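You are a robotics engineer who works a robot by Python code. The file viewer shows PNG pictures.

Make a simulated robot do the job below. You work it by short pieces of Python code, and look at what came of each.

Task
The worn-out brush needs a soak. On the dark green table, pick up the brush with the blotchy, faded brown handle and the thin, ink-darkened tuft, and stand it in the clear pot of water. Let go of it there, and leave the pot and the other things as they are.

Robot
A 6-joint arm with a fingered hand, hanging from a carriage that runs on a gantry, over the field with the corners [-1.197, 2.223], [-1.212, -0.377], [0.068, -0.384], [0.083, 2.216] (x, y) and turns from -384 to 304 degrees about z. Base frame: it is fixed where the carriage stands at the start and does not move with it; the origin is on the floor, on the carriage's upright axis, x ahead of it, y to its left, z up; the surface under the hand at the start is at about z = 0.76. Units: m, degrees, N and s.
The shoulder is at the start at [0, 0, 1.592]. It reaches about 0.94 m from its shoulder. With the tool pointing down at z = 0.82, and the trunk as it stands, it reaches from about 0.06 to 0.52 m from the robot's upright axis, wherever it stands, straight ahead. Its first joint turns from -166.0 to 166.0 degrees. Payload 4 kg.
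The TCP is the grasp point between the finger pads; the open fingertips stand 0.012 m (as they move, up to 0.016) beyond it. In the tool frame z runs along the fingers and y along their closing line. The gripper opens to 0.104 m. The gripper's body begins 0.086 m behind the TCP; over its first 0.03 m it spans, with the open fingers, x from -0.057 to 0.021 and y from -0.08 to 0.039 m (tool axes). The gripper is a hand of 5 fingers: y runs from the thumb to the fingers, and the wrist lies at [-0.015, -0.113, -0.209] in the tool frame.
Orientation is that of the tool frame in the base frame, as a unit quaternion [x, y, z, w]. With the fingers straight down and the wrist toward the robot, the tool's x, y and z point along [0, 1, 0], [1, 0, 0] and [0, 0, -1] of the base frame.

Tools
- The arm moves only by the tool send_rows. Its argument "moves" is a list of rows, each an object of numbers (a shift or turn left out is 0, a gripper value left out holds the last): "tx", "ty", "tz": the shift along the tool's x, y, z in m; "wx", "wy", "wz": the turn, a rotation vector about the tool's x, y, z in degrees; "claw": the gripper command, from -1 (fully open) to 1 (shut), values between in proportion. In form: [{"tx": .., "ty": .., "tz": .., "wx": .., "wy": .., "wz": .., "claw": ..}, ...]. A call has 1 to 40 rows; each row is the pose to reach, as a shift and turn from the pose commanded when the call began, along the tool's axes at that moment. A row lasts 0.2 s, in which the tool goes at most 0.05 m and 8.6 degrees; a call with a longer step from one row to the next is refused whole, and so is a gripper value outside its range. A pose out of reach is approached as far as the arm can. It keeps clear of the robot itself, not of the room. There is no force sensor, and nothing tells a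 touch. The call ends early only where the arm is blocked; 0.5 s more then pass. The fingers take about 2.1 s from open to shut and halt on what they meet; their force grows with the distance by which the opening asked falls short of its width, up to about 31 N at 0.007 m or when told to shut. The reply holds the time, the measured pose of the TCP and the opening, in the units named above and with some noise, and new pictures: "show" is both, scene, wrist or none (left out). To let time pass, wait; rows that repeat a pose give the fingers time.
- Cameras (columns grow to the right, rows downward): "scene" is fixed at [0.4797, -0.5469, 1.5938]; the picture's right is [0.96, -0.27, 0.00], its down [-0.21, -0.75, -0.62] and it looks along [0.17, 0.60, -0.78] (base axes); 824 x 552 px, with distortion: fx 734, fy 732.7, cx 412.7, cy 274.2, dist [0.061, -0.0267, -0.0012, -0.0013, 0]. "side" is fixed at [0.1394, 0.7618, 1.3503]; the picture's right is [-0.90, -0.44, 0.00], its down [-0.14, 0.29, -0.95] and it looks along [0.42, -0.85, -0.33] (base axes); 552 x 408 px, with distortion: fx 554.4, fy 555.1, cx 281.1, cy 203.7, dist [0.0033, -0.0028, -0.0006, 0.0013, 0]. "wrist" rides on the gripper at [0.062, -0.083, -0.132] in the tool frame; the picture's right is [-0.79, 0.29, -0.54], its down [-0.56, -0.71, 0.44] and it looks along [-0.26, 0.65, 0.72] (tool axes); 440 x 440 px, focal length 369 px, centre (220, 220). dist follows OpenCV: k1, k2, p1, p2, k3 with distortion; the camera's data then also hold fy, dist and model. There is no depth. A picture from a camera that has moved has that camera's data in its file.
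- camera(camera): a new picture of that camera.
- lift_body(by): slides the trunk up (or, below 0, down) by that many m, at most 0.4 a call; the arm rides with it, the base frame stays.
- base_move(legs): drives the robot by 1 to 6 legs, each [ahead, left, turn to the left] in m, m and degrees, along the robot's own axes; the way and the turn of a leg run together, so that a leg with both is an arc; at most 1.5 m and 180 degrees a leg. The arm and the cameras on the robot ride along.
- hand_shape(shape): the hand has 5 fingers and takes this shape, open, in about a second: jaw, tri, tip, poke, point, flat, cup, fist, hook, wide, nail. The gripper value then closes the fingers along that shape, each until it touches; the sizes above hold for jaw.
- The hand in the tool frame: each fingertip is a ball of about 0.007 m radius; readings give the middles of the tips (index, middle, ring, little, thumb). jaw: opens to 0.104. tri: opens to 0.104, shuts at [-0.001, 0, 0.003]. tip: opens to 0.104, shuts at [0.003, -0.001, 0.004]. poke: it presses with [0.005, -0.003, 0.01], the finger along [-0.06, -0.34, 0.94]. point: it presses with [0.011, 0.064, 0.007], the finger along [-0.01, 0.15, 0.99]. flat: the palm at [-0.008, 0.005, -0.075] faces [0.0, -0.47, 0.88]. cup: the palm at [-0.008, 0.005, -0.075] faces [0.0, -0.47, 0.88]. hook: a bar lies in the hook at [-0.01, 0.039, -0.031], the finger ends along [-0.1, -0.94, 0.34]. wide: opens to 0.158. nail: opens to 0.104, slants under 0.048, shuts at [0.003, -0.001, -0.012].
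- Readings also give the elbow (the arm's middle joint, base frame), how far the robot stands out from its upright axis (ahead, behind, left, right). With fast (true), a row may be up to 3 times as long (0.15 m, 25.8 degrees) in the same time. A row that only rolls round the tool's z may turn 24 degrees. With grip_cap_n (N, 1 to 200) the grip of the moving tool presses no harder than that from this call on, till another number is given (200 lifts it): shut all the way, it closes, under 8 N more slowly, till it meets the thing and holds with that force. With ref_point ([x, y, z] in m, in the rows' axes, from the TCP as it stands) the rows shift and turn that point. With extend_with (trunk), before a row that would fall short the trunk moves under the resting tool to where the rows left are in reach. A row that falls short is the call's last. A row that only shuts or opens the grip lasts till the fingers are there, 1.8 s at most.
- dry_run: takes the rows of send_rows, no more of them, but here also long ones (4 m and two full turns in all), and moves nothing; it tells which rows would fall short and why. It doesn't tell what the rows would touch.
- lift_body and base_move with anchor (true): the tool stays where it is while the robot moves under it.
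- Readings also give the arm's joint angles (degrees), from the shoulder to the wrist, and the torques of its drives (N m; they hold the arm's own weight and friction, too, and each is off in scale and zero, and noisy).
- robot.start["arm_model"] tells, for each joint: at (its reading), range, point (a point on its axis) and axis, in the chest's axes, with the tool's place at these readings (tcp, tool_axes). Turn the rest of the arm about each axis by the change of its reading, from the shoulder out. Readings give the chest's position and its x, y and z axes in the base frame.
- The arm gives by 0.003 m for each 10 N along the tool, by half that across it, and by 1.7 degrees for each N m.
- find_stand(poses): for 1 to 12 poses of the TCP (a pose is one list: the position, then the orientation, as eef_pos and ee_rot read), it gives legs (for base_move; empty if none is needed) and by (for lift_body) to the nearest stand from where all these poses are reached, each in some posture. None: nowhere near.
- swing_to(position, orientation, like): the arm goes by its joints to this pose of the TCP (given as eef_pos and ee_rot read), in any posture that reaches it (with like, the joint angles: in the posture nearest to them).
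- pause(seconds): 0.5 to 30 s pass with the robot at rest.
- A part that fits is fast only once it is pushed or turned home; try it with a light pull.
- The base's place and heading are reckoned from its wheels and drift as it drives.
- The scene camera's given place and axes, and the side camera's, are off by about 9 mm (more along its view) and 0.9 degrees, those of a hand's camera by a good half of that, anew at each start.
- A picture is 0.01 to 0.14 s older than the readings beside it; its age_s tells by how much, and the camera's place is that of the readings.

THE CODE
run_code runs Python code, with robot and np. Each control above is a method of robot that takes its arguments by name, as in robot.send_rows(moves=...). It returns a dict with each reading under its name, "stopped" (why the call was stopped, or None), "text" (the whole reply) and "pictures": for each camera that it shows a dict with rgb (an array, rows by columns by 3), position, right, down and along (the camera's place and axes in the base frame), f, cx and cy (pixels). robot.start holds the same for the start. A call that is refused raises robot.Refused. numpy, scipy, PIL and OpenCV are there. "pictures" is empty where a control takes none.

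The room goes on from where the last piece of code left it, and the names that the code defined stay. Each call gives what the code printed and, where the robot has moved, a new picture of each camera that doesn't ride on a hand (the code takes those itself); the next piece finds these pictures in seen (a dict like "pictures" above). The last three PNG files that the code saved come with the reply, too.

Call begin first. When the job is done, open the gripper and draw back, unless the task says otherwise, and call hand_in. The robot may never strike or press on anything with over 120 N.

Request:
begin()

```text
The code runs in /workdir/runs/start0.
clock: 0.0
eef_pos: [0.5179, -0.1958, 1.1537]
ee_rot: [0.707, 0.707, 0.0, -0.001]
gripper_width: 0.1037
shape: jaw
fingertips: [[0.0105, 0.0588, 0.0038], [-0.0099, 0.059, 0.0041], [-0.0314, 0.059, 0.0], [-0.0551, 0.0553, -0.0182], [0.0, -0.0601, 0.0021]]
joint angles: [37.3, 27.4, 0.0, 90.7, -82.8, -68.5, 50.9]
joint torques: [0.47, 17.96, -0.45, 6.01, 0.98, 0.84, 0.12]
elbow: [0.1645, -0.1293, 1.2748]
trunk travel left (down, up): [-0.542, 0.056]
robot x, y, heading: [0.0023, -0.0032, -0.3]
stands out: [0.594, 0.099, 0.099, 0.33]
chest position: [0.0007, -0.0, 1.5906]
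chest axes: [[1.0, 0.0, 0.0], [0.0, 1.0, 0.0], [0.0, 0.0, 1.0]]
at 0 s; pictures: scene, side
```

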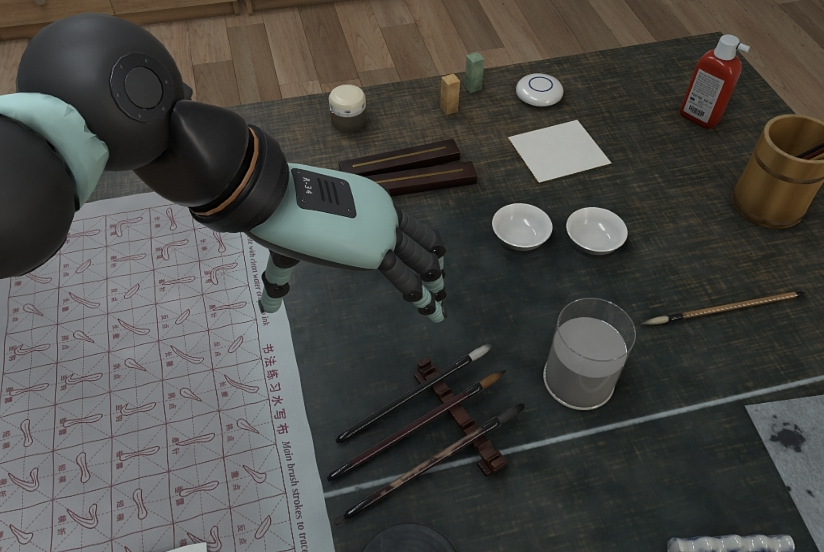

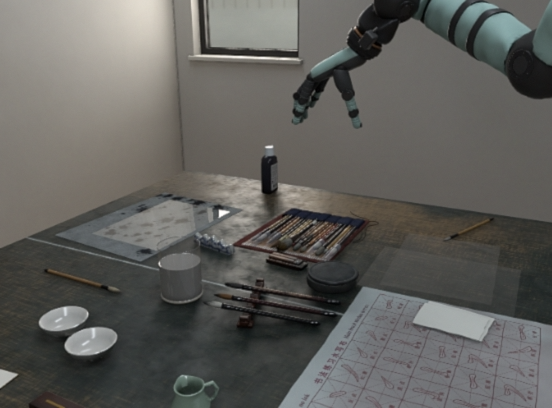

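```python
from PIL import Image
import cv2, json
print(robot.start.keys())
print(robot.start['arm_model'])
P=robot.start['pictures']
for k,v in P.items(): print(k,{a:b for a,b in v.items() if a!='rgb'})
def save(rgb,name,box=None,s=1):
    im=Image.fromarray(np.asarray(rgb).astype(np.uint8))
    if box: im=im.crop(box)
    if s!=1: im=im.resize((int(im.width*s),int(im.height*s)),Image.BICUBIC)
    im.save(name)
save(P['scene']['rgb'],'a.png',(310,280,660,552),3.5)
save(P['side']['rgb'],'b.png',(130,190,400,350),4)
r=robot.camera(camera='wrist')
print(r['text'])
w=r['pictures']['wrist']
print({a:b for a,b in w.items() if a!='rgb'})
save(w['rgb'],'c.png',None,2)
```

```text
dict_keys(['stopped', 'text', 'clock', 'eef_pos', 'ee_rot', 'gripper_width', 'shape', 'fingertips', 'joint angles', 'joint torques', 'elbow', 'trunk travel left (down, up)', 'robot x, y, heading', 'stands out', 'chest position', 'chest axes', 'pictures', 'arm_model'])
{'at': [37.3, 27.36, 0.0, 90.74, -82.77, -68.48, 50.91], 'range': [[-164.0, 164.0], [-66.0, 124.0], [0.0, 0.0], [2.0, 147.0], [-84.0, 84.0], [-115.0, 115.0], [-172.0, 172.0]], 'point': [[0.0, 0.0, 0.1028], [0.0, 0.0, 0.0], [0.0412, -0.0314, -0.1001], [0.164, -0.1249, -0.3166], [0.3506, -0.267, -0.2338], [0.4045, -0.2106, -0.2292], [0.4466, -0.2107, -0.2851]], 'axis': [[0.0, 0.0, -1.0], [-0.6059, -0.7955, 0.0], [0.0, 0.0, 0.0], [-0.6059, -0.7955, 0.0], [0.3748, -0.2855, -0.8821], [0.6199, -0.6304, 0.4674], [0.6015, -0.0008, -0.7988]], 'slides': [False, False, False, False, False, False, False], 'tcp': [0.5179, -0.1958, -0.4384], 'tool_axes': [[0.0003, 1.0, -0.0007], [1.0, -0.0003, -0.0003], [-0.0003, -0.0007, -1.0]]}
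scene {'position': array([ 0.4797, -0.5469,  1.5938]), 'right': array([ 0.9641, -0.2657,  0.    ]), 'down': array([-0.2078, -0.754 , -0.6232]), 'along': array([ 0.1656,  0.6008, -0.7821]), 'f': 734.0, 'cx': 412.7, 'cy': 274.2, 'fy': 732.7, 'dist': array([ 0.061 , -0.0267, -0.0012, -0.0013,  0.    ]), 'model': 'radial', 'age_s': 0.037}
wrist {'position': array([ 0.4352, -0.1352,  1.2859]), 'right': array([ 0.2865, -0.789 ,  0.5436]), 'down': array([-0.7069, -0.5571, -0.4359]), 'along': array([ 0.6467, -0.2593, -0.7173]), 'f': 368.8, 'cx': 220.0, 'cy': 220.0, 'age_s': 0.016}
side {'position': array([0.1394, 0.7618, 1.3503]), 'right': array([-0.8977, -0.4405,  0.    ]), 'down': array([-0.1439,  0.2932, -0.9452]), 'along': array([ 0.4164, -0.8485, -0.3265]), 'f': 554.4, 'cx': 281.1, 'cy': 203.7, 'fy': 555.1, 'dist': array([ 0.0033, -0.0028, -0.0006,  0.0013,  0.    ]), 'model': 'radial', 'age_s': 0.032}
taken
{'position': array([ 0.4352, -0.1352,  1.2859]), 'right': array([ 0.2865, -0.789 ,  0.5436]), 'down': array([-0.7069, -0.5571, -0.4359]), 'along': array([ 0.6467, -0.2593, -0.7173]), 'f': 368.8, 'cx': 220.0, 'cy': 220.0, 'age_s': 0.016}
at 0 s; pictures: a.png, b.png, c.png
```

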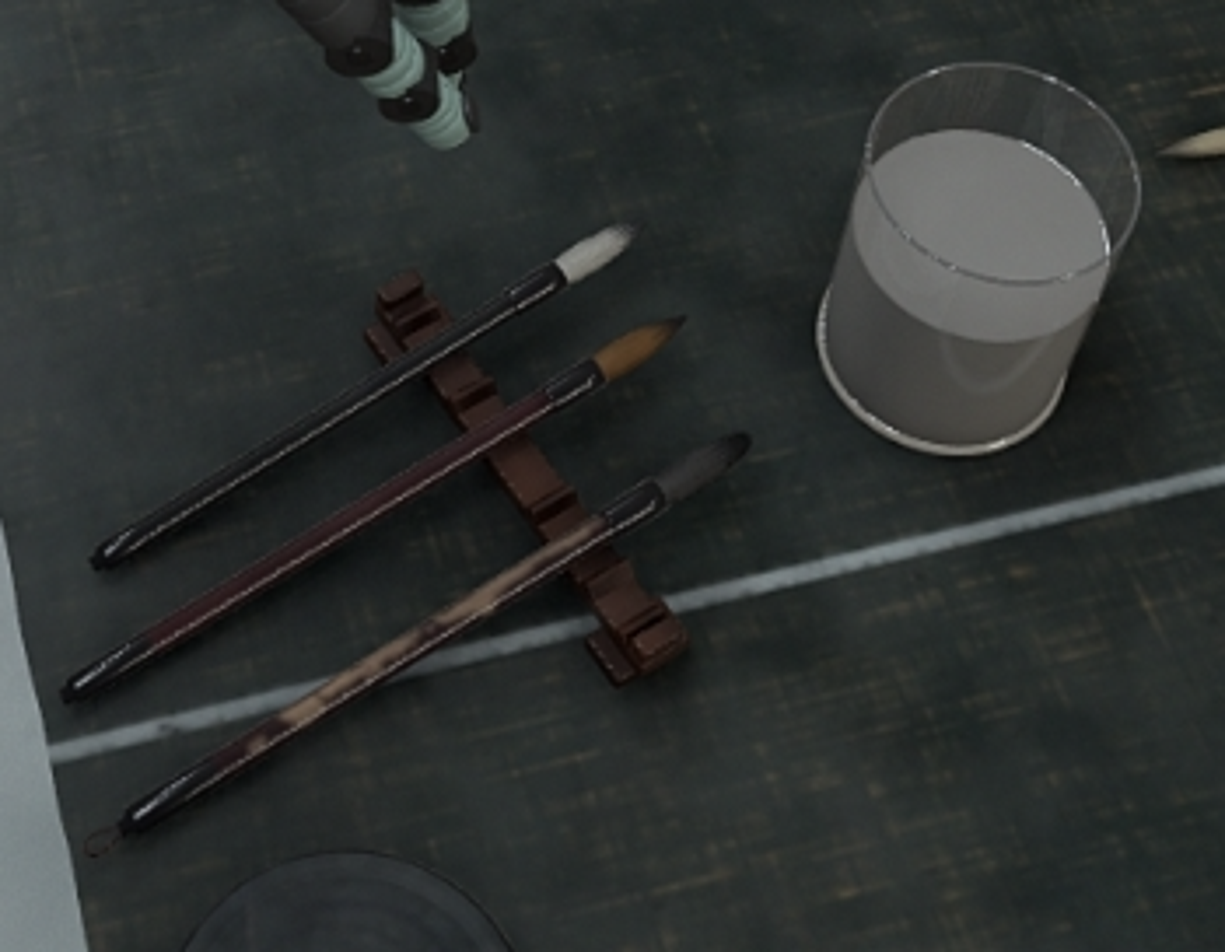

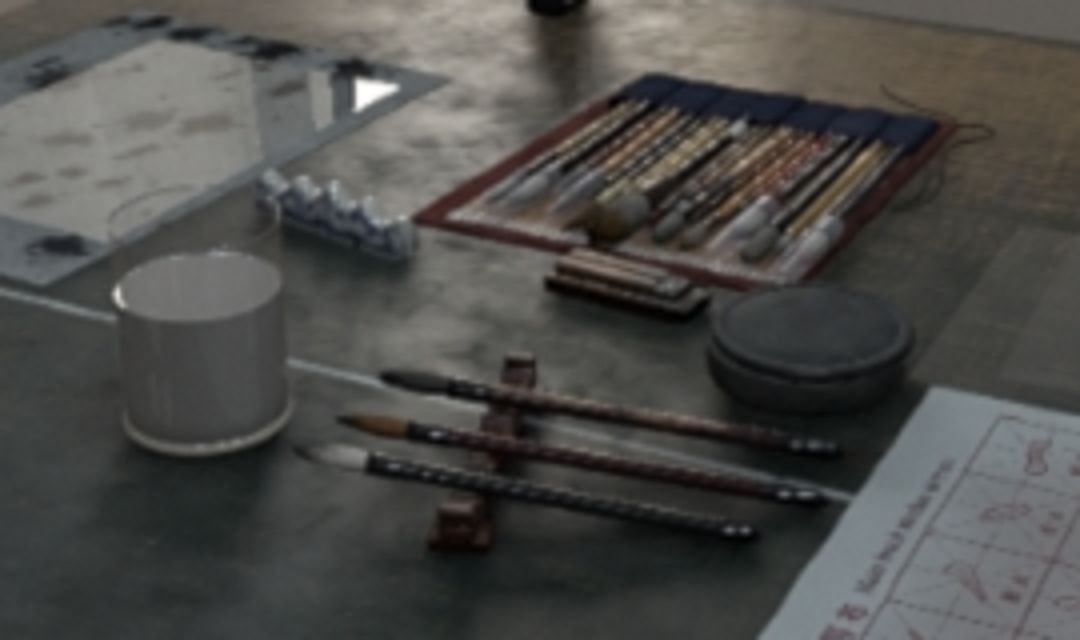

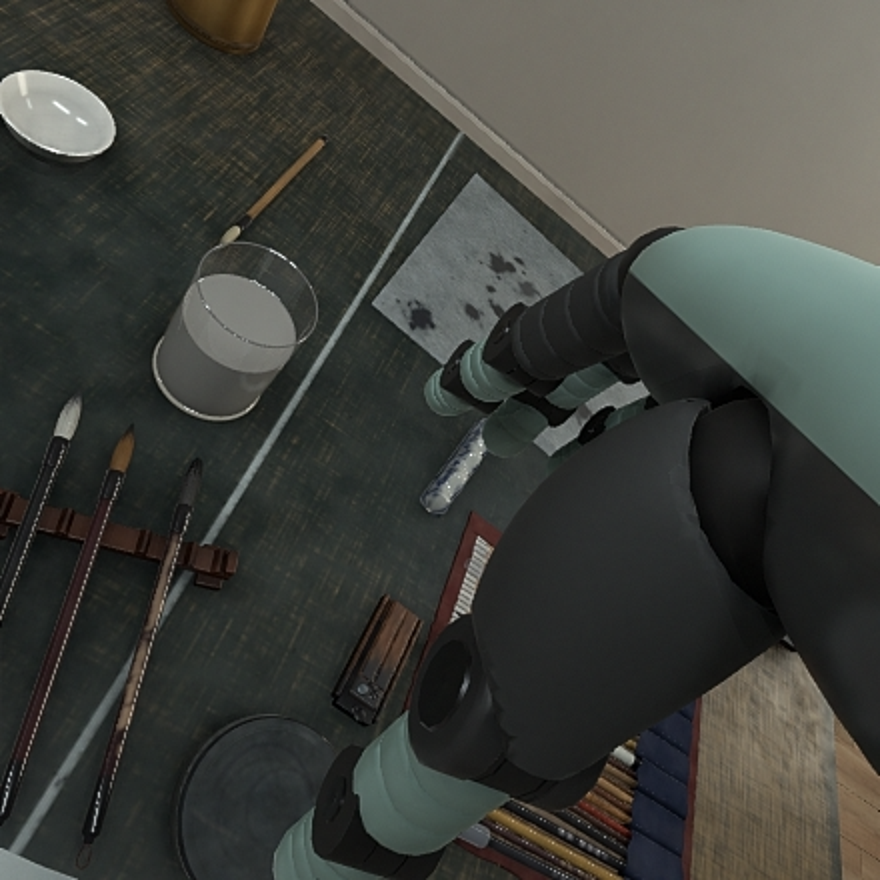

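```python
from scipy.spatial.transform import Rotation as Rot
def K(c): return np.array([[c['f'],0,c['cx']],[0,c.get('fy',c['f']),c['cy']],[0,0,1.]])
def RC(c):
    M=np.array([c['right'],c['down'],c['along']],float)
    U,S,Vt=np.linalg.svd(M); return U@Vt
def ray(c,uv):
    d=np.array(c.get('dist',np.zeros(5)),float)
    p=cv2.undistortPoints(np.array([[uv]],float),K(c),d)[0,0]
    v=RC(c).T@np.array([p[0],p[1],1]); return np.array(c['position'],float),v/np.linalg.norm(v)
def proj(c,X):
    X=np.atleast_2d(np.array(X,float)); Y=(X-c['position'])@RC(c).T
    p,_=cv2.projectPoints(Y,np.zeros(3),np.zeros(3),K(c),np.array(c.get('dist',np.zeros(5)),float)); return p[:,0]
def tri(obs):
    A=np.zeros((3,3));b=np.zeros(3);rs=[ray(c,uv) for c,uv in obs]
    for o,v in rs:
        M=np.eye(3)-np.outer(v,v);A+=M;b+=M@o
    X=np.linalg.solve(A,b)
    return X,[round(float(np.linalg.norm(np.cross(X-o,v))),4) for o,v in rs]
def onz(c,uv,z):
    o,v=ray(c,uv); return o+v*(z-o[2])/v[2]
np.set_printoptions(precision=4,suppress=True)
S0=P['scene'];D0=P['side'];W0=w
A_=lambda x,y:(310+x/3.5-.5,280+y/3.5-.5)
B_=lambda x,y:(130+x/4-.5,190+y/4-.5)
C_=lambda x,y:(x/2-.5,y/2-.5)
pts={'butt':(A_(125,828),B_(840,448),C_(88,840)),'tip':(A_(750,440),B_(383,377),C_(197,458)),'fer':(A_(660,490),B_(448,386),C_(186,504)),
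'butt2':(A_(66,694),B_(825,497),C_(2,818)),'tip2':(A_(684,318),B_(338,419),C_(132,425)),'fer2':(A_(600,368),B_(410,430),C_(117,472)),
'tip1':(A_(640,228),B_(295,450),C_(80,393)),'fer1':(A_(562,271),B_(368,461),C_(61,438)),
'rim':(A_(1003,172),B_(194,222),C_(257,295)),'water':(A_(982,235),B_(200,286),C_(240,323))}
for k,(a,b,c) in pts.items():
    print(k,tri([(S0,a),(D0,b),(W0,c)]),tri([(S0,a),(D0,b)])[0],tri([(S0,a),(W0,c)])[0],tri([(D0,b),(W0,c)])[0])
```

```text
butt (array([ 0.488 , -0.2232,  0.7688]), [0.0075, 0.005, 0.01]) [ 0.4881 -0.2313  0.7696] [ 0.4903 -0.2185  0.7368] [ 0.4853 -0.2124  0.7803]
tip (array([ 0.727 , -0.1529,  0.7893]), [0.0093, 0.0049, 0.0117]) [ 0.7279 -0.1622  0.7886] [ 0.7415 -0.1442  0.7573] [ 0.7182 -0.1417  0.8021]
fer (array([ 0.6913, -0.1632,  0.7875]), [0.0082, 0.0042, 0.0101]) [ 0.6918 -0.1713  0.787 ] [ 0.7021 -0.1563  0.7597] [ 0.6848 -0.1533  0.7987]
butt2 (array([ 0.4789, -0.1744,  0.7688]), [0.0067, 0.0046, 0.0093]) [ 0.4781 -0.1816  0.7688] [ 0.4814 -0.168   0.7398] [ 0.4773 -0.1664  0.7777]
tip2 (array([ 0.7214, -0.1013,  0.7905]), [0.0086, 0.0039, 0.0102]) [ 0.7228 -0.1096  0.7893] [ 0.7346 -0.091   0.7601] [ 0.7143 -0.0925  0.8012]
fer2 (array([ 0.6853, -0.1124,  0.7878]), [0.0079, 0.0041, 0.0098]) [ 0.6864 -0.1205  0.7868] [ 0.6972 -0.1025  0.7576] [ 0.6788 -0.1038  0.7981]
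tip1 (array([ 0.7195, -0.061 ,  0.7927]), [0.0092, 0.0036, 0.0098]) [ 0.7211 -0.069   0.791 ] [ 0.7318 -0.0493  0.7628] [ 0.7137 -0.053   0.8027]
fer1 (array([ 0.6843, -0.0709,  0.7907]), [0.0085, 0.0037, 0.0099]) [ 0.6859 -0.0792  0.7892] [ 0.697  -0.0583  0.7578] [ 0.678  -0.0629  0.8008]
rim (array([ 0.8199, -0.1203,  0.8744]), [0.0094, 0.0051, 0.0108]) [ 0.8218 -0.1293  0.8743] [ 0.8358 -0.1114  0.8492] [ 0.8096 -0.1101  0.8853]
water (array([ 0.8196, -0.1211,  0.837 ]), [0.0096, 0.0048, 0.0111]) [ 0.8214 -0.1301  0.8363] [ 0.836  -0.1119  0.8098] [ 0.8095 -0.1107  0.8486]
at 0 s; pictures: none, as the robot has not moved
```

```python
from scipy.optimize import least_squares
AM=robot.start['arm_model']
q0=np.array(AM['at']);rng=np.array(AM['range']);PT=np.array(AM['point']);AX=np.array(AM['axis'])
T0=np.eye(4);T0[:3,:3]=Rot.from_matrix(np.array(AM['tool_axes']).T).as_matrix();T0[:3,3]=AM['tcp']
act=[0,1,3,4,5,6]
def fk(q,chest=(0,0,1.592),pts=False):
    T=np.eye(4);T[:3,3]=chest;ps=[]
    for i in act:
        ps.append(T[:3,:3]@PT[i]+T[:3,3])
        a=AX[i]/np.linalg.norm(AX[i]);R=Rot.from_rotvec(a*np.radians(q[i]-q0[i])).as_matrix()
        E=np.eye(4);E[:3,:3]=R;E[:3,3]=PT[i]-R@PT[i];T=T@E
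    T=T@T0
    return (T,ps) if pts else T
def ik(p,R,chest,qi):
    def f(x):
        q=np.zeros(7);q[act]=x;T=fk(q,chest)
        return np.r_[T[:3,3]-p,0.2*Rot.from_matrix(T[:3,:3]@R.T).as_rotvec()]
    x0=np.clip(np.array(qi,float)[act],rng[act,0]+.01,rng[act,1]-.01)
    s=least_squares(f,x0,bounds=(rng[act,0],rng[act,1]),max_nfev=60,x_scale=50)
    q=np.zeros(7);q[act]=s.x;return q,np.linalg.norm(s.fun)
rs=np.random.RandomState(0)
def iks(p,R,chest,n=8):
    out=[]
    for k in range(n):
        qi=np.array([10,40,0,70,rs.uniform(-80,80),rs.uniform(-100,100),rs.uniform(-160,160)])
        q,e=ik(p,R,chest,qi)
        if e<1e-3 and not any(np.abs(q-o).max()<3 for o in out): out.append(q)
    return out
def Rxz(x,z):
    x=np.array(x,float);x/=np.linalg.norm(x);z=np.array(z,float);z=z-x*(z@x);z/=np.linalg.norm(z)
    return np.array([x,np.cross(z,x),z]).T
d=np.array([0.956,0.281,0.085]);d/=np.linalg.norm(d)
g=np.array([0.488,-0.223,0.768])+0.085*d
for sg in (1,-1):
  for cz in (1.55,1.4,1.25):
    print(sg,cz,[np.round(q) for q in iks(g,Rxz(sg*d,[0,0,-1]),(0,0,cz))])
```

```text
1 1.55 []
1 1.4 [array([  5.,  33.,   0.,  40.,  47., -43.,  29.])]
1 1.25 [array([  3.,  36.,   0.,  66.,  81., -56., -12.])]
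-1 1.55 []
-1 1.4 []
-1 1.25 []
at 0 s; pictures: none, as the robot has not moved
```

```python
def margin(q): return min(min(q[i]-rng[i,0],rng[i,1]-q[i]) for i in act)
pot=np.array([0.82,-0.12,0.765])
import time
t=time.time()
for cz in (1.35,):
  ch=(0.0,0,cz)
  for lean,haz in ((0,0),(25,16),(25,-90),(25,90),(25,180)):
    h=np.array([np.cos(np.radians(haz)),np.sin(np.radians(haz)),0])
    x=np.sin(np.radians(lean))*h+np.array([0,0,-np.cos(np.radians(lean))])
    tip=pot+h*0.03*(lean>0)
    for zaz in range(-180,180,30):
        R=Rxz(x,[np.cos(np.radians(zaz)),np.sin(np.radians(zaz)),0])
        s=iks(tip-0.17*x,R,ch,4)
        if s: print(cz,lean,haz,zaz,[(np.round(q).tolist(),round(margin(q))) for q in s])
print(time.time()-t)
```

```text
12.67469072341919
at 0 s; pictures: none, as the robot has not moved
```

```python
T,ps=fk(q0,pts=True);print(np.array(ps))
t=time.time()
for ch in ((0.06,-0.1,1.3),(0.06,-0.1,1.15)):
  for lean,haz in ((0,0),(25,16),(25,-90),(25,90),(25,180)):
    h=np.array([np.cos(np.radians(haz)),np.sin(np.radians(haz)),0])
    x=np.sin(np.radians(lean))*h+np.array([0,0,-np.cos(np.radians(lean))])
    tip=pot+h*0.03*(lean>0)
    for zaz in range(-90,91,30):
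        R=Rxz(x,[np.cos(np.radians(zaz)),np.sin(np.radians(zaz)),0])
        s=iks(tip-0.17*x,R,ch,4)
        if s: print(ch,lean,haz,zaz,[(np.round(q).tolist(),round(margin(q))) for q in s])
print(time.time()-t)
```

```text
[[ 0.      0.      1.6948]
 [ 0.      0.      1.592 ]
 [ 0.164  -0.1249  1.2754]
 [ 0.3506 -0.267   1.3582]
 [ 0.4045 -0.2106  1.3628]
 [ 0.4466 -0.2107  1.3069]]
(0.06, -0.1, 1.3) 0 0 -60 [([-16.0, 39.0, 0.0, 42.0, 39.0, 7.0, -85.0], 40)]
(0.06, -0.1, 1.3) 0 0 -30 [([3.0, 26.0, 0.0, 66.0, -10.0, -2.0, -90.0], 64)]
(0.06, -0.1, 1.3) 0 0 0 [([20.0, 47.0, 0.0, 26.0, -59.0, 9.0, -104.0], 24)]
(0.06, -0.1, 1.3) 25 16 -30 [([2.0, 27.0, 0.0, 43.0, -6.0, 44.0, -87.0], 41)]
(0.06, -0.1, 1.3) 25 -90 -30 [([-2.0, 26.0, 0.0, 62.0, -7.0, -3.0, -115.0], 57)]
(0.06, -0.1, 1.3) 25 -90 0 [([14.0, 37.0, 0.0, 53.0, -48.0, -14.0, -111.0], 36)]
(0.06, -0.1, 1.3) 25 90 -60 [([-7.0, 33.0, 0.0, 60.0, 26.0, -11.0, -68.0], 58)]
(0.06, -0.1, 1.3) 25 90 -30 [([11.0, 28.0, 0.0, 59.0, -19.0, 7.0, -66.0], 57)]
(0.06, -0.1, 1.3) 25 180 -30 [([1.0, 39.0, 0.0, 57.0, -7.0, -31.0, -87.0], 55)]
(0.06, -0.1, 1.15) 0 0 -60 [([-16.0, 39.0, 0.0, 71.0, 41.0, -15.0, -103.0], 43)]
(0.06, -0.1, 1.15) 0 0 -30 [([3.0, 29.0, 0.0, 87.0, -11.0, -26.0, -85.0], 60)]
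(0.06, -0.1, 1.15) 0 0 0 [([20.0, 42.0, 0.0, 66.0, -59.0, -10.0, -74.0], 25)]
(0.06, -0.1, 1.15) 25 16 -60 [([-16.0, 31.0, 0.0, 69.0, 41.0, 11.0, -80.0], 43)]
(0.06, -0.1, 1.15) 25 16 -30 [([2.0, 21.0, 0.0, 80.0, -5.0, 13.0, -84.0], 67)]
(0.06, -0.1, 1.15) 25 16 0 [([22.0, 35.0, 0.0, 56.0, -58.0, 23.0, -98.0], 26)]
(0.06, -0.1, 1.15) 25 -90 -60 [([-18.0, 37.0, 0.0, 62.0, 36.0, 1.0, -119.0], 48)]
(0.06, -0.1, 1.15) 25 -90 -30 [([-2.0, 28.0, 0.0, 86.0, -8.0, -28.0, -112.0], 60)]
(0.06, -0.1, 1.15) 25 -90 0 [([15.0, 41.0, 0.0, 74.0, -57.0, -30.0, -89.0], 27)]
(0.06, -0.1, 1.15) 25 90 -60 [([-8.0, 37.0, 0.0, 80.0, 32.0, -32.0, -80.0], 52)]
(0.06, -0.1, 1.15) 25 90 -30 [([11.0, 29.0, 0.0, 83.0, -20.0, -18.0, -58.0], 64)]
(0.06, -0.1, 1.15) 25 90 0 [([24.0, 43.0, 0.0, 52.0, -57.0, 12.0, -66.0], 27)]
(0.06, -0.1, 1.15) 25 180 -60 [([-15.0, 58.0, 0.0, 46.0, 48.0, -32.0, -112.0], 36)]
(0.06, -0.1, 1.15) 25 180 -30 [([2.0, 45.0, 0.0, 74.0, -10.0, -53.0, -83.0], 62)]
(0.06, -0.1, 1.15) 25 180 0 [([18.0, 61.0, 0.0, 42.0, -63.0, -26.0, -63.0], 21)]
11.456717491149902
at 0 s; pictures: none, as the robot has not moved
```

```python
for ch in ((0.055,-0.05,1.3),(0.055,-0.1,1.3),(0.055,-0.15,1.3),(0.055,-0.1,1.35),(0.055,-0.1,1.25)):
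    print(ch)
    for dz in (0,0.1,0.2):
        print('  ',dz,[(np.round(q).tolist(),round(margin(q))) for q in iks(g+[0,0,dz],Rxz(d,[0,0,-1]),ch,5)])
print(robot.find_stand(poses=[list(g)+list(Rot.from_matrix(Rxz(d,[0,0,-1])).as_quat()),[0.82,-0.12,0.94]+list(Rot.from_matrix(Rxz([0,0,-1],[.87,-.5,0])).as_quat()),[0.82,-0.12,1.08]+list(Rot.from_matrix(Rxz([0,0,-1],[.87,-.5,0])).as_quat())]))
```

```text
(0.055, -0.05, 1.3)
   0 []
   0.1 []
   0.2 []
(0.055, -0.1, 1.3)
   0 []
   0.1 []
   0.2 []
(0.055, -0.15, 1.3)
   0 []
   0.1 []
   0.2 []
(0.055, -0.1, 1.35)
   0 [([-10.0, 23.0, 0.0, 67.0, 77.0, -53.0, 8.0], 7)]
   0.1 []
   0.2 []
(0.055, -0.1, 1.25)
   0 []
   0.1 []
   0.2 []
{'stopped': None, 'text': 'legs: [[0.0674, 0.0018, 0.0]]\nby: -0.4', 'legs': [[0.0674, 0.0018, 0.0]], 'by': -0.4, 'pictures': {}}
at 0 s; pictures: scene, side
```

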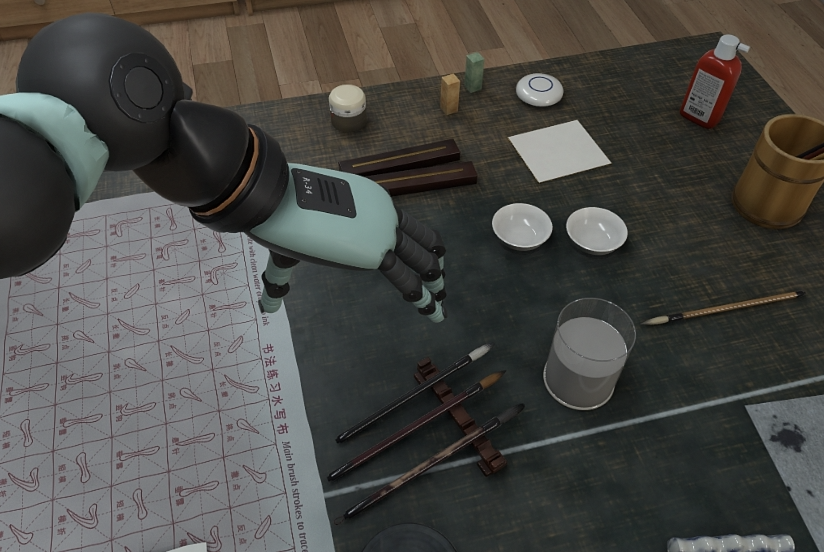

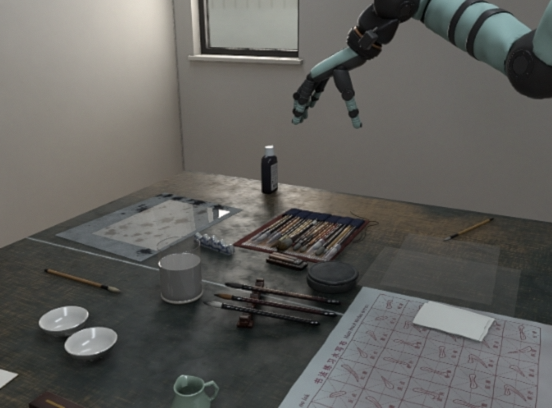

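```python
qs=np.array([5,33,0,40,47,-43,29.])
for cy in (0.1,0.05,0.0,-0.1):
  for cz in (1.35,1.4,1.45,1.5,1.55):
    ch=(0.055,cy,cz);row=[]
    for dz in (0,0.05,0.1,0.2):
        q,e=ik(g+[0,0,dz],Rxz(d,[0,0,-1]),ch,qs)
        row.append((np.round(q[[1,3,4,5]]).astype(int).tolist()) if e<1e-3 else None)
    print(ch,row)
for cy in (0.1,0.05,0.0):
  for cz in (1.2,1.25,1.3,1.35):
    ch=(0.055,cy,cz);row=[]
    for dz in (0,0.13):
        q,e=ik(np.array([0.82,-0.12,0.935+dz]),Rxz([0,0,-1],[.82,-.57,0]),ch,[3,26,0,66,-10,-2,-90])
        row.append((np.round(q).astype(int).tolist()) if e<1e-3 else None)
    print(ch,row)
```

```text
(0.055, 0.1, 1.35) [[25, 64, 49, -52], [27, 71, 61, -57], [30, 76, 74, -60], None]
(0.055, 0.1, 1.4) [[26, 53, 40, -45], [25, 64, 49, -52], [27, 71, 61, -57], None]
(0.055, 0.1, 1.45) [[30, 35, 33, -34], [26, 53, 40, -45], [25, 64, 49, -52], [30, 76, 74, -60]]
(0.055, 0.1, 1.5) [None, [30, 35, 33, -34], [26, 53, 40, -45], [27, 71, 61, -57]]
(0.055, 0.1, 1.55) [None, None, [30, 35, 33, -34], [25, 64, 49, -52]]
(0.055, 0.05, 1.35) [[23, 67, 57, -53], [25, 74, 69, -57], [29, 79, 84, -59], None]
(0.055, 0.05, 1.4) [[23, 57, 47, -47], [23, 67, 57, -53], [25, 74, 69, -57], None]
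(0.055, 0.05, 1.45) [[26, 42, 39, -38], [23, 57, 47, -47], [23, 67, 57, -53], [29, 79, 84, -59]]
(0.055, 0.05, 1.5) [None, [26, 42, 39, -38], [23, 57, 47, -47], [25, 74, 69, -57]]
(0.055, 0.05, 1.55) [None, None, [26, 42, 39, -38], [23, 67, 57, -53]]
(0.055, 0.0, 1.35) [[22, 69, 65, -53], [25, 76, 78, -56], None, None]
(0.055, 0.0, 1.4) [[22, 59, 53, -48], [22, 69, 65, -53], [25, 76, 78, -56], None]
(0.055, 0.0, 1.45) [[24, 45, 44, -40], [22, 59, 53, -48], [22, 69, 65, -53], None]
(0.055, 0.0, 1.5) [None, [24, 45, 44, -40], [22, 59, 53, -48], [25, 76, 78, -56]]
(0.055, 0.0, 1.55) [None, None, [24, 45, 44, -40], [22, 69, 65, -53]]
(0.055, -0.1, 1.35) [[23, 67, 77, -53], None, None, None]
(0.055, -0.1, 1.4) [[22, 58, 65, -50], [23, 67, 77, -53], None, None]
(0.055, -0.1, 1.45) [[24, 45, 54, -43], [22, 58, 65, -50], [23, 67, 77, -53], None]
(0.055, -0.1, 1.5) [[35, 13, 41, -29], [24, 45, 54, -43], [22, 58, 65, -50], None]
(0.055, -0.1, 1.55) [None, [35, 13, 41, -29], [24, 45, 54, -43], [23, 67, 77, -53]]
(0.055, 0.1, 1.2) [[24, 35, 0, 69, -27, -12, -84], [24, 41, 0, 81, -30, -29, -74]]
(0.055, 0.1, 1.25) [[24, 34, 0, 60, -26, -4, -88], [24, 38, 0, 77, -29, -23, -78]]
(0.055, 0.1, 1.3) [[24, 36, 0, 49, -26, 5, -92], [24, 36, 0, 72, -27, -16, -82]]
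(0.055, 0.1, 1.35) [[24, 42, 0, 27, -28, 19, -99], [24, 35, 0, 66, -26, -9, -86]]
(0.055, 0.05, 1.2) [[18, 32, 0, 74, -21, -15, -84], [19, 39, 0, 86, -25, -32, -76]]
(0.055, 0.05, 1.25) [[18, 31, 0, 66, -20, -7, -87], [18, 35, 0, 82, -23, -26, -80]]
(0.055, 0.05, 1.3) [[18, 32, 0, 56, -20, 2, -91], [18, 33, 0, 78, -22, -19, -83]]
(0.055, 0.05, 1.35) [[18, 35, 0, 41, -21, 13, -95], [18, 31, 0, 71, -21, -12, -86]]
(0.055, 0.0, 1.2) [[12, 30, 0, 78, -15, -17, -86], [13, 37, 0, 89, -18, -35, -79]]
(0.055, 0.0, 1.25) [[12, 29, 0, 70, -15, -9, -88], [12, 33, 0, 86, -17, -28, -82]]
(0.055, 0.0, 1.3) [[12, 29, 0, 61, -14, 0, -90], [12, 31, 0, 81, -16, -21, -84]]
(0.055, 0.0, 1.35) [[12, 31, 0, 47, -15, 11, -93], [12, 29, 0, 75, -15, -13, -86]]
at 0 s; pictures: none, as the robot has not moved
```

```python
LOG=[]
def st(r):
    global cur
    cur=r
    print('t',r.get('clock'),'stop',r['stopped'],'pos',r['eef_pos'],'rot',r['ee_rot'],'w',r['gripper_width'],'q',r['joint angles'],'chest',r['chest position'])
    return r
def pose(r=None):
    r=r or cur
    return np.array(r['eef_pos'],float),Rot.from_quat(r['ee_rot']).as_matrix()
def snap(tag,cams=('wrist','scene','side')):
    e={'tag':tag,'p':pose()[0],'R':pose()[1],'tips':np.array(cur['fingertips']),'q':cur['joint angles']}
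    for c in cams: e[c]=robot.camera(camera=c)['pictures'][c]
    LOG.append(e);return e
LOG.append({'tag':'start','p':pose(robot.start)[0],'R':pose(robot.start)[1],'wrist':W0,'scene':S0,'side':D0,'tips':np.array(robot.start['fingertips'])})
st(robot.base_move(legs=[[0.055,0.05,0]]))
print(cur['robot x, y, heading'])
e=snap('b0')
Rg=Rxz([d[0],d[1],0],[0,0,-1])
for p in ([0.6,-0.25,1.12],[0.62,-0.25,1.08]):
    print(iks(np.array(p),Rg,cur['chest position']))
```

```text
t 1.2 stop None pos [0.5729, -0.1449, 1.1542] rot [0.707, 0.707, -0.001, 0.0] w 0.1041 q [37.3, 27.4, 0.0, 90.7, -82.8, -68.5, 50.9] chest [0.0534, 0.0491, 1.5923]
[0.0518, 0.0504, 0.2]
[array([ 13.223 ,  38.0263,   0.    ,  62.0267,  73.6922, -56.9596,
       -16.1862])]
[array([ 13.4647,  39.2031,   0.    ,  51.1797,  60.6164, -53.1945,
        -0.5735])]
at 1 s; pictures: scene, side
```

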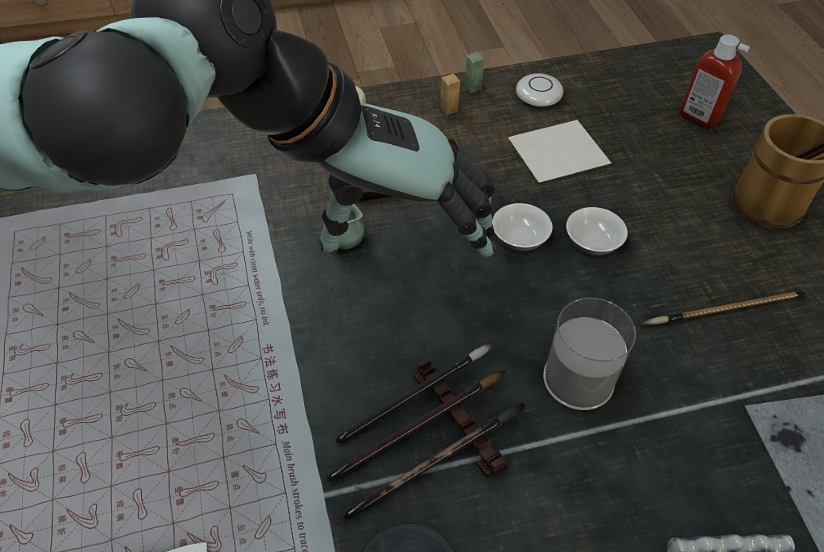

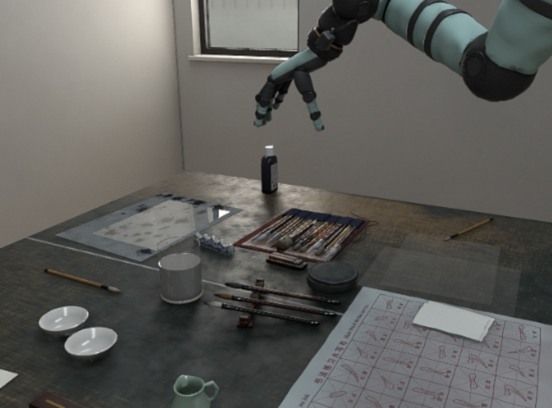

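```python
def mkrows(way,step=0.03,ang=6,claw=None):
    p0,R0=pose();rows=[];pa,Ra=p0,R0
    for pb,Rb in way:
        pb=np.array(pb,float)
        rv=Rot.from_matrix(Ra.T@Rb).as_rotvec()
        n=max(1,int(np.ceil(max(np.linalg.norm(pb-pa)/step,np.degrees(np.linalg.norm(rv))/ang))))
        for i in range(1,n+1):
            s=i/n;p=pa+(pb-pa)*s;R=Ra@Rot.from_rotvec(rv*s).as_matrix()
            t=R0.T@(p-p0);w_=np.degrees(Rot.from_matrix(R0.T@R).as_rotvec())
            row=dict(tx=t[0],ty=t[1],tz=t[2],wx=w_[0],wy=w_[1],wz=w_[2])
            row={k:float(v) for k,v in row.items()}
            if claw is not None: row['claw']=float(claw)
            rows.append(row)
        pa,Ra=pb,Rb
    return rows
def goto(p,R,step=0.03,ang=6,claw=None,**kw):
    rows=mkrows([(p,R)],step,ang,claw)
    r=st(robot.send_rows(moves=rows,**kw))
    pp,RR=pose();print('   err',pp-np.array(p),np.degrees(Rot.from_matrix(RR@R.T).magnitude()).round(2))
    return r
def Rdown(az): return Rxz([np.cos(np.radians(az)),np.sin(np.radians(az)),0],[0,0,-1])
views=[([0.58,-0.2,1.10],Rdown(70)),([0.58,-0.25,1.08],Rdown(45)),([0.62,-0.25,1.08],Rdown(16))]
print(robot.dry_run(moves=mkrows(views))['text'])
q=cur['joint angles']
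for p,R in views:
    q,e=ik(np.array(p),R,cur['chest position'],q);print(np.round(q),e)
```

```text
every row is in reach
fingertips at the last pose, as now bent (base frame): [[0.646, -0.304, 1.076], [0.626, -0.31, 1.075], [0.606, -0.316, 1.079], [0.581, -0.319, 1.097], [0.603, -0.194, 1.077]]
[ 32.  19.   0.  89. -21. -70.  11.] 3.3733623407618075e-11
[ 23.  22.   0.  80.  31. -64. -11.] 5.993435505778083e-12
[ 13.  39.   0.  51.  61. -53.  -0.] 4.2126253637617726e-13
at 1 s; pictures: scene, side
```

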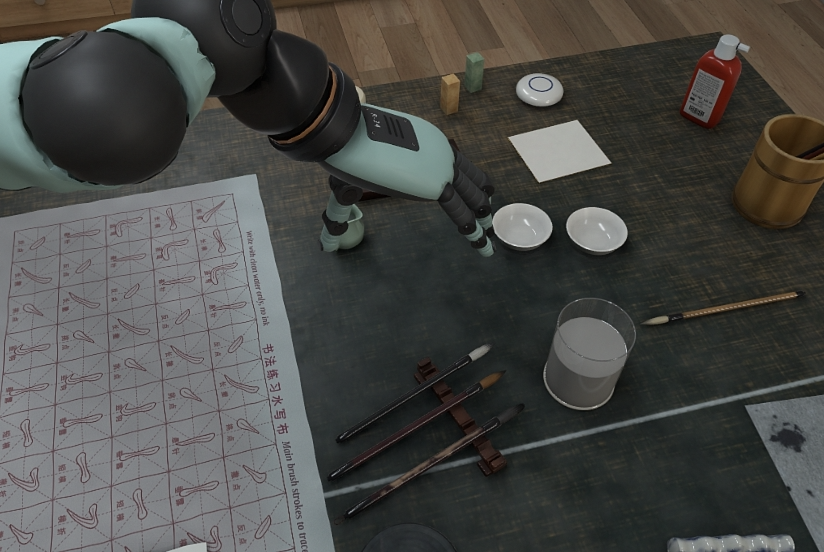

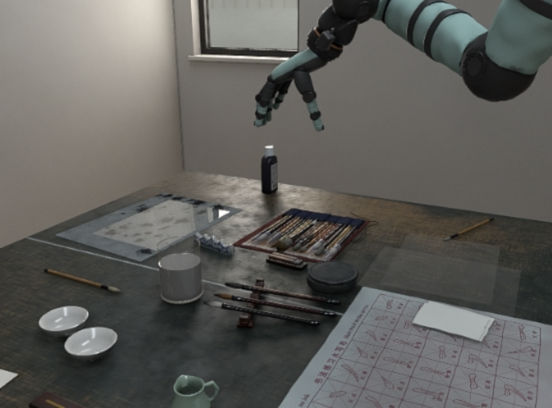

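```python
def mont(es,name,cam='wrist',s=1.5,nc=2):
    ims=[np.asarray(e[cam]['rgb']) for e in es]
    while len(ims)%nc: ims.append(np.zeros_like(ims[0]))
    save(np.vstack([np.hstack(ims[i:i+nc]) for i in range(0,len(ims),nc)]),name,None,s)
for i,(p,R) in enumerate(views):
    goto(p,R);st(robot.pause(seconds=0.5));snap('v%d'%i)
mont(LOG[-4:],'a.png')
```

```text
t 2.4 stop None pos [0.5805, -0.2013, 1.0999] rot [0.819, 0.574, 0.001, 0.0] w 0.1041 q [32.4, 18.7, 0.0, 89.0, -22.5, -69.8, 11.4] chest [0.0535, 0.0491, 1.5923]
   err [ 0.0005 -0.0013 -0.0001] 0.12
t 2.9 stop None pos [0.5793, -0.2003, 1.1006] rot [0.818, 0.575, 0.001, 0.001] w 0.1041 q [32.2, 18.5, 0.0, 89.1, -21.7, -69.7, 10.6] chest [0.0535, 0.0492, 1.5923]
t 4.3 stop None pos [0.5778, -0.2504, 1.0784] rot [0.924, 0.382, 0.0, -0.003] w 0.1041 q [23.4, 22.2, 0.0, 80.0, 30.5, -64.4, -10.2] chest [0.0535, 0.0492, 1.5923]
   err [-0.0022 -0.0004 -0.0016] 0.35
t 4.8 stop None pos [0.5779, -0.2503, 1.0785] rot [0.924, 0.382, 0.0, -0.003] w 0.1041 q [23.4, 22.3, 0.0, 80.0, 30.6, -64.3, -10.4] chest [0.0535, 0.0492, 1.5923]
t 6.2 stop None pos [0.6215, -0.2508, 1.081] rot [0.99, 0.14, 0.002, 0.001] w 0.1041 q [13.6, 39.5, 0.0, 50.8, 60.5, -53.0, -0.1] chest [0.0534, 0.0492, 1.5923]
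   err [ 0.0015 -0.0008  0.001 ] 0.27
t 6.7 stop None pos [0.6216, -0.2508, 1.0811] rot [0.99, 0.141, 0.002, 0.001] w 0.1041 q [13.6, 39.4, 0.0, 50.9, 60.5, -53.1, -0.2] chest [0.0535, 0.0492, 1.5923]
at 7 s; pictures: scene, side, a.png
```

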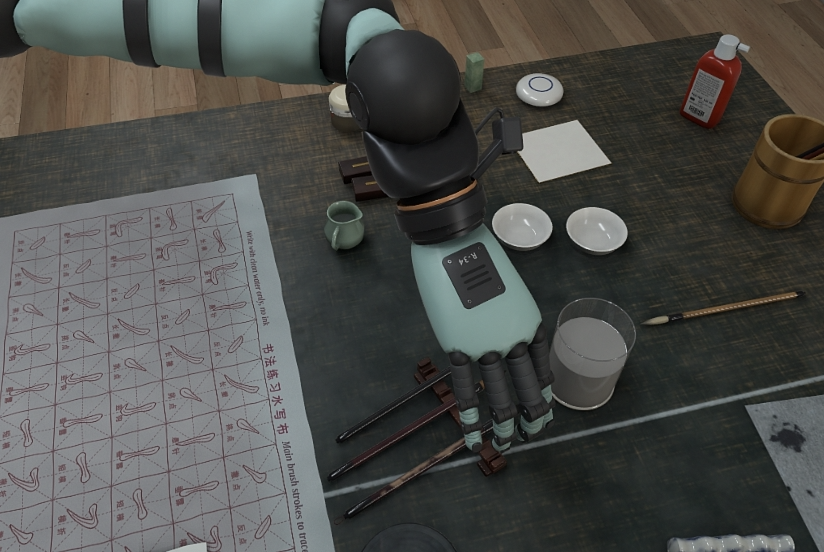

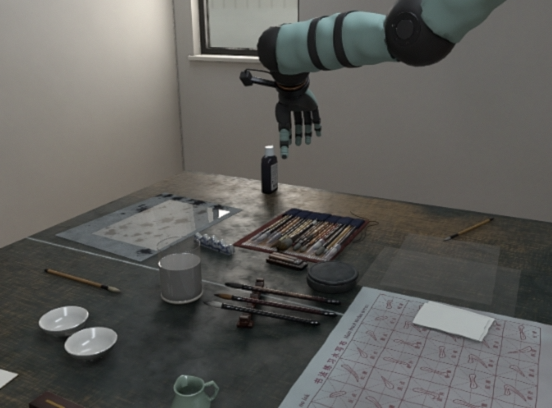

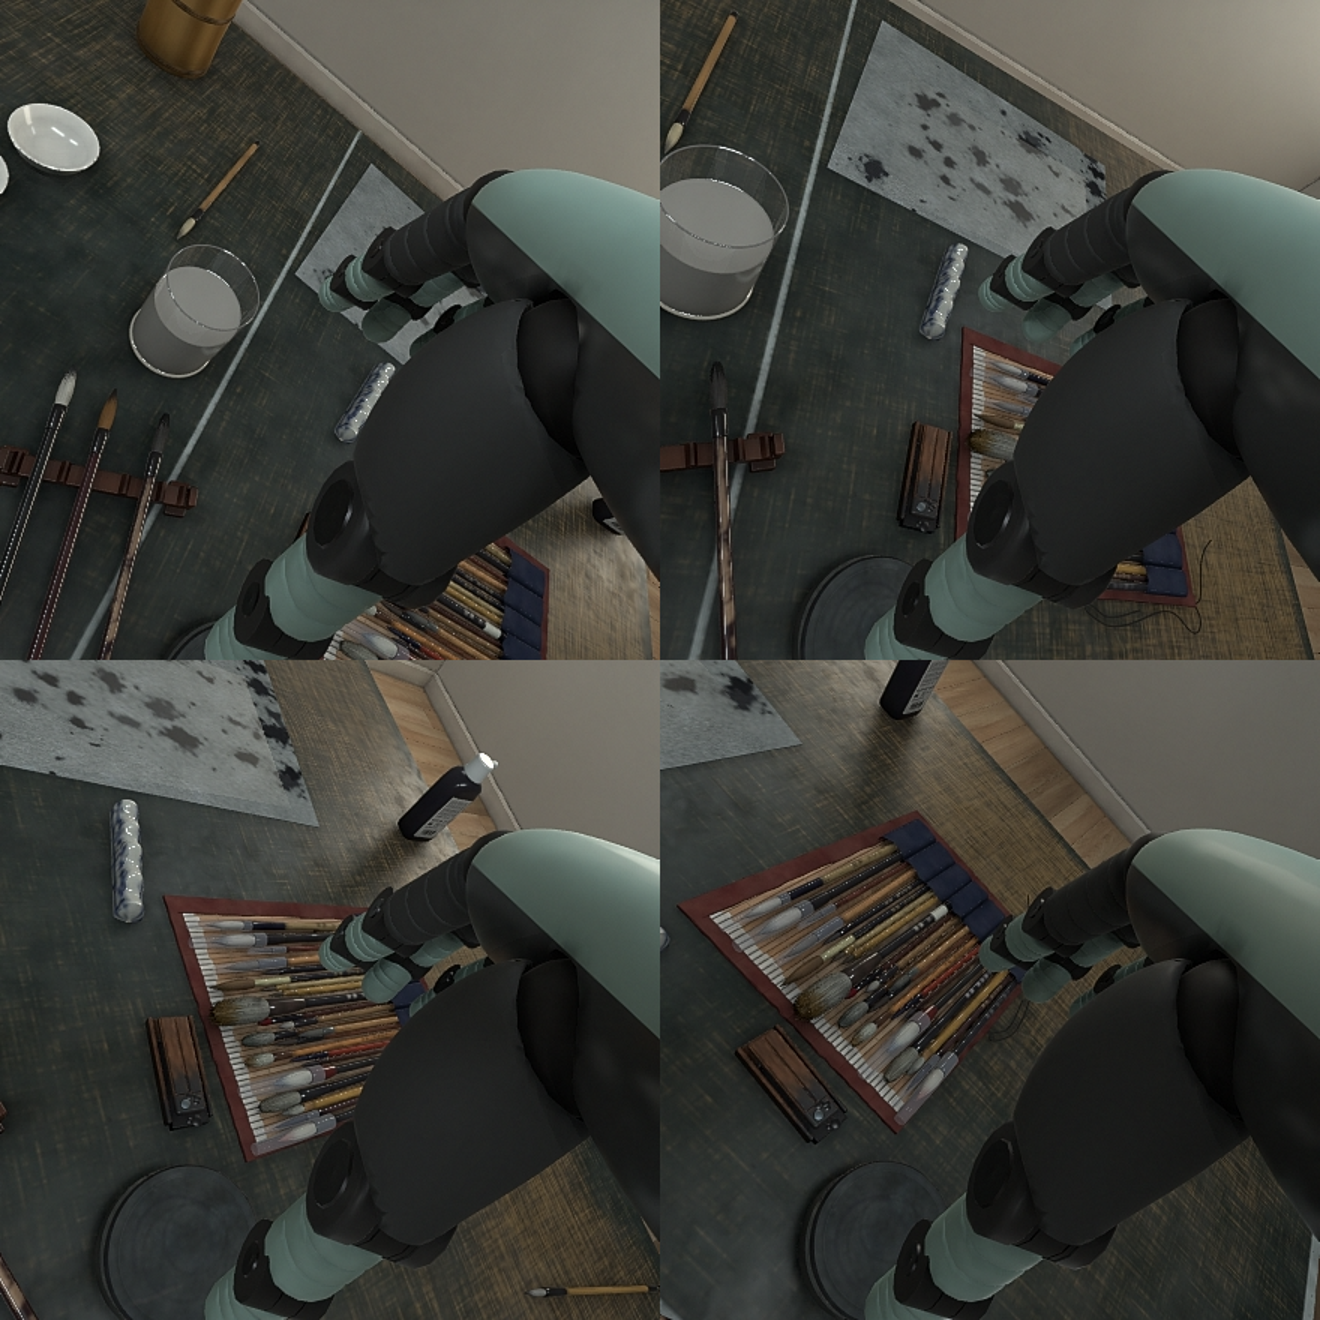

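```python
st(robot.lift_body(by=-0.14))
snap('v3')
views=[([0.62,-0.13,0.93],Rdown(16)),([0.60,-0.04,0.93],Rdown(16)),([0.53,-0.08,0.92],Rdown(40)),([0.47,-0.17,0.92],Rdown(70)),([0.58,-0.08,0.97],Rdown(65)),([0.65,-0.02,0.98],Rdown(45))]
q=cur['joint angles']
for p,R in views:
    q,e=ik(np.array(p),R,cur['chest position'],q);print(np.round(q),e)
print(robot.dry_run(moves=mkrows(views,0.05,8))['text'])
```

```text
t 9.1 stop None pos [0.622, -0.2519, 0.9413] rot [0.99, 0.141, 0.002, 0.001] w 0.1041 q [13.6, 39.6, 0.0, 50.5, 60.2, -52.9, 0.1] chest [0.054, 0.0484, 1.4532]
[ -0.  36.   0.  54.  75. -53.  -1.] 2.067926845007622e-10
[-10.  34.   0.  58.  84. -53.  -1.] 0.01143708414840205
[ -4.  13.   0.  92.  74. -60. -25.] 4.5760004231504787e-14
[ 39.   1.   0. 105. -31. -68.  14.] 1.614071953139472e-14
[  6.  14.   0.  98.  42. -73. -25.] 5.957745026534984e-15
[ -9.  32.   0.  73.  75. -60. -25.] 5.286104260146124e-10
would fall short: row 5, 6, 7 (row 5: joint 4 at its end (1 is at the shoulder); short by 0.035 m and 0.0 degrees; another posture of the arm reaches the last pose; with extend_with the robot looks for a place from which the rows are in reach)
fingertips at the last pose, as now bent (base frame): [[0.7, -0.053, 0.975], [0.685, -0.069, 0.974], [0.67, -0.083, 0.978], [0.651, -0.097, 0.997], [0.61, 0.022, 0.976]]
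at 9 s; pictures: scene, side
```

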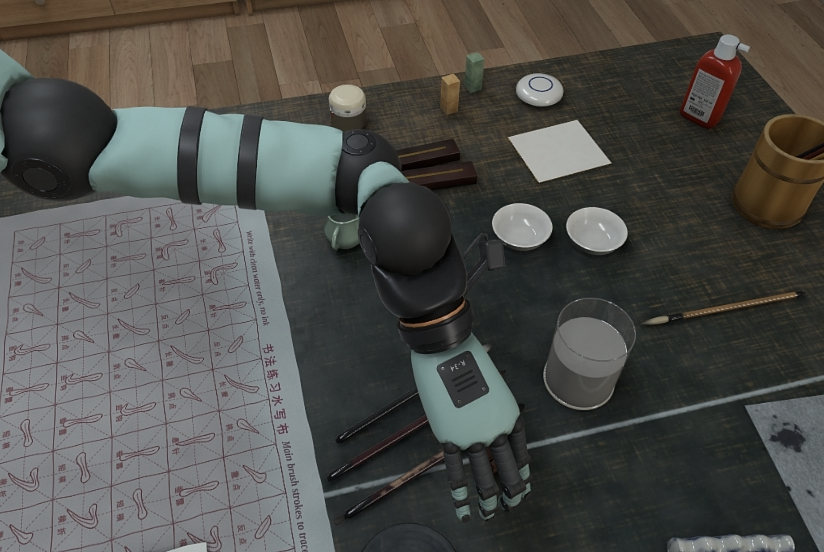

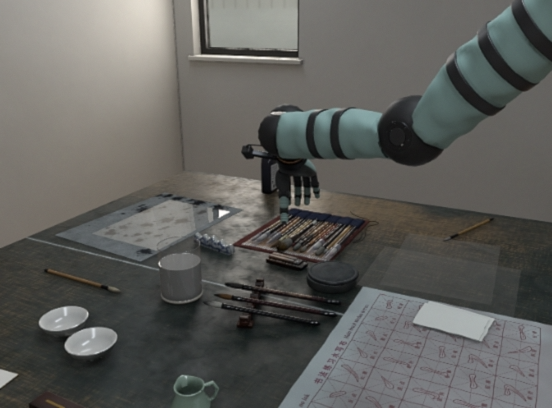

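```python
views=[([0.62,-0.13,0.93],Rdown(16)),([0.57,-0.09,0.89],Rdown(20)),([0.52,-0.09,0.91],Rdown(42)),([0.47,-0.17,0.92],Rdown(70)),([0.58,-0.08,0.97],Rdown(65)),([0.65,-0.02,0.98],Rdown(45))]
q=cur['joint angles']
for p,R in views:
    q,e=ik(np.array(p),R,cur['chest position'],q);print(np.round(q),e)
t=robot.dry_run(moves=mkrows(views,0.05,8))['text'];print(t)
if t.startswith('every'):
    for i,(p,R) in enumerate(views):
        goto(p,R);st(robot.pause(seconds=0.5));snap('w%d'%i)
    mont(LOG[-6:],'a.png',nc=3,s=1.3)
```

```text
[ -0.  36.   0.  54.  75. -53.  -1.] 2.067926845007622e-10
[ -5.  25.   0.  66.  77. -53.  -3.] 3.1109408039852013e-15
[ -1.  10.   0.  94.  67. -60. -22.] 7.682537702409932e-12
[ 39.   1.   0. 105. -31. -68.  14.] 1.641840381085776e-10
[  6.  14.   0.  98.  42. -73. -25.] 4.5410478981108275e-15
[ -9.  32.   0.  73.  75. -60. -25.] 5.274192609025141e-10
every row is in reach
fingertips at the last pose, as now bent (base frame): [[0.7, -0.053, 0.975], [0.685, -0.069, 0.974], [0.67, -0.083, 0.978], [0.651, -0.097, 0.997], [0.61, 0.022, 0.976]]
t 10.6 stop None pos [0.6205, -0.132, 0.9294] rot [0.991, 0.136, -0.002, 0.001] w 0.1041 q [0.1, 36.9, 0.0, 53.3, 74.9, -53.1, -0.6] chest [0.0539, 0.0482, 1.4532]
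   err [ 0.0005 -0.002  -0.0006] 0.45
t 11.1 stop None pos [0.6216, -0.1315, 0.9288] rot [0.991, 0.136, -0.002, 0.0] w 0.1041 q [0.1, 37.1, 0.0, 53.0, 74.7, -53.1, -0.5] chest [0.054, 0.0484, 1.4532]
t 12.1 stop None pos [0.5686, -0.0902, 0.8898] rot [0.985, 0.174, 0.0, 0.002] w 0.1041 q [-4.8, 24.9, 0.0, 66.9, 77.2, -53.3, -3.0] chest [0.0543, 0.0483, 1.4532]
   err [-0.0014 -0.0002 -0.0002] 0.23
t 12.6 stop None pos [0.5681, -0.09, 0.8895] rot [0.985, 0.174, -0.001, 0.001] w 0.1041 q [-4.7, 25.0, 0.0, 66.8, 77.2, -53.3, -3.0] chest [0.054, 0.0484, 1.4532]
t 13.8 stop None pos [0.5179, -0.089, 0.9099] rot [0.934, 0.358, 0.001, 0.0] w 0.1041 q [-1.2, 9.7, 0.0, 94.4, 67.7, -60.6, -21.9] chest [0.0541, 0.0484, 1.4532]
   err [-0.0021  0.001  -0.0001] 0.13
t 14.3 stop None pos [0.518, -0.0889, 0.9096] rot [0.934, 0.357, 0.0, -0.001] w 0.1041 q [-1.2, 9.7, 0.0, 94.3, 67.7, -60.6, -21.8] chest [0.054, 0.0484, 1.4532]
t 15.8 stop None pos [0.4721, -0.169, 0.9218] rot [0.818, 0.575, 0.0, 0.003] w 0.1041 q [38.7, 1.7, 0.0, 104.5, -30.3, -67.5, 13.0] chest [0.0539, 0.0485, 1.4532]
   err [0.0021 0.001  0.0018] 0.4
t 16.3 stop None pos [0.4725, -0.1691, 0.9218] rot [0.818, 0.575, 0.0, 0.003] w 0.1041 q [38.7, 1.8, 0.0, 104.4, -30.4, -67.5, 13.2] chest [0.054, 0.0484, 1.4532]
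t 17.8 stop None pos [0.5797, -0.0817, 0.967] rot [0.842, 0.539, -0.001, -0.005] w 0.1041 q [6.6, 14.1, 0.0, 97.9, 39.1, -73.1, -22.9] chest [0.0538, 0.0483, 1.4532]
   err [-0.0003 -0.0017 -0.003 ] 0.64
t 18.3 stop None pos [0.5797, -0.0816, 0.967] rot [0.842, 0.539, -0.001, -0.005] w 0.1041 q [6.6, 14.1, 0.0, 97.9, 39.1, -73.1, -23.0] chest [0.054, 0.0484, 1.4532]
t 19.5 stop None pos [0.6508, -0.0186, 0.982] rot [0.925, 0.381, 0.002, 0.003] w 0.1041 q [-8.8, 32.4, 0.0, 73.0, 74.8, -59.4, -24.9] chest [0.0538, 0.0483, 1.4532]
   err [0.0008 0.0014 0.002 ] 0.47
t 20.0 stop None pos [0.6505, -0.0178, 0.9811] rot [0.925, 0.38, 0.002, 0.002] w 0.1041 q [-8.9, 32.4, 0.0, 72.9, 74.9, -59.3, -24.8] chest [0.054, 0.0484, 1.4532]
at 20 s; pictures: scene, side, a.png
```

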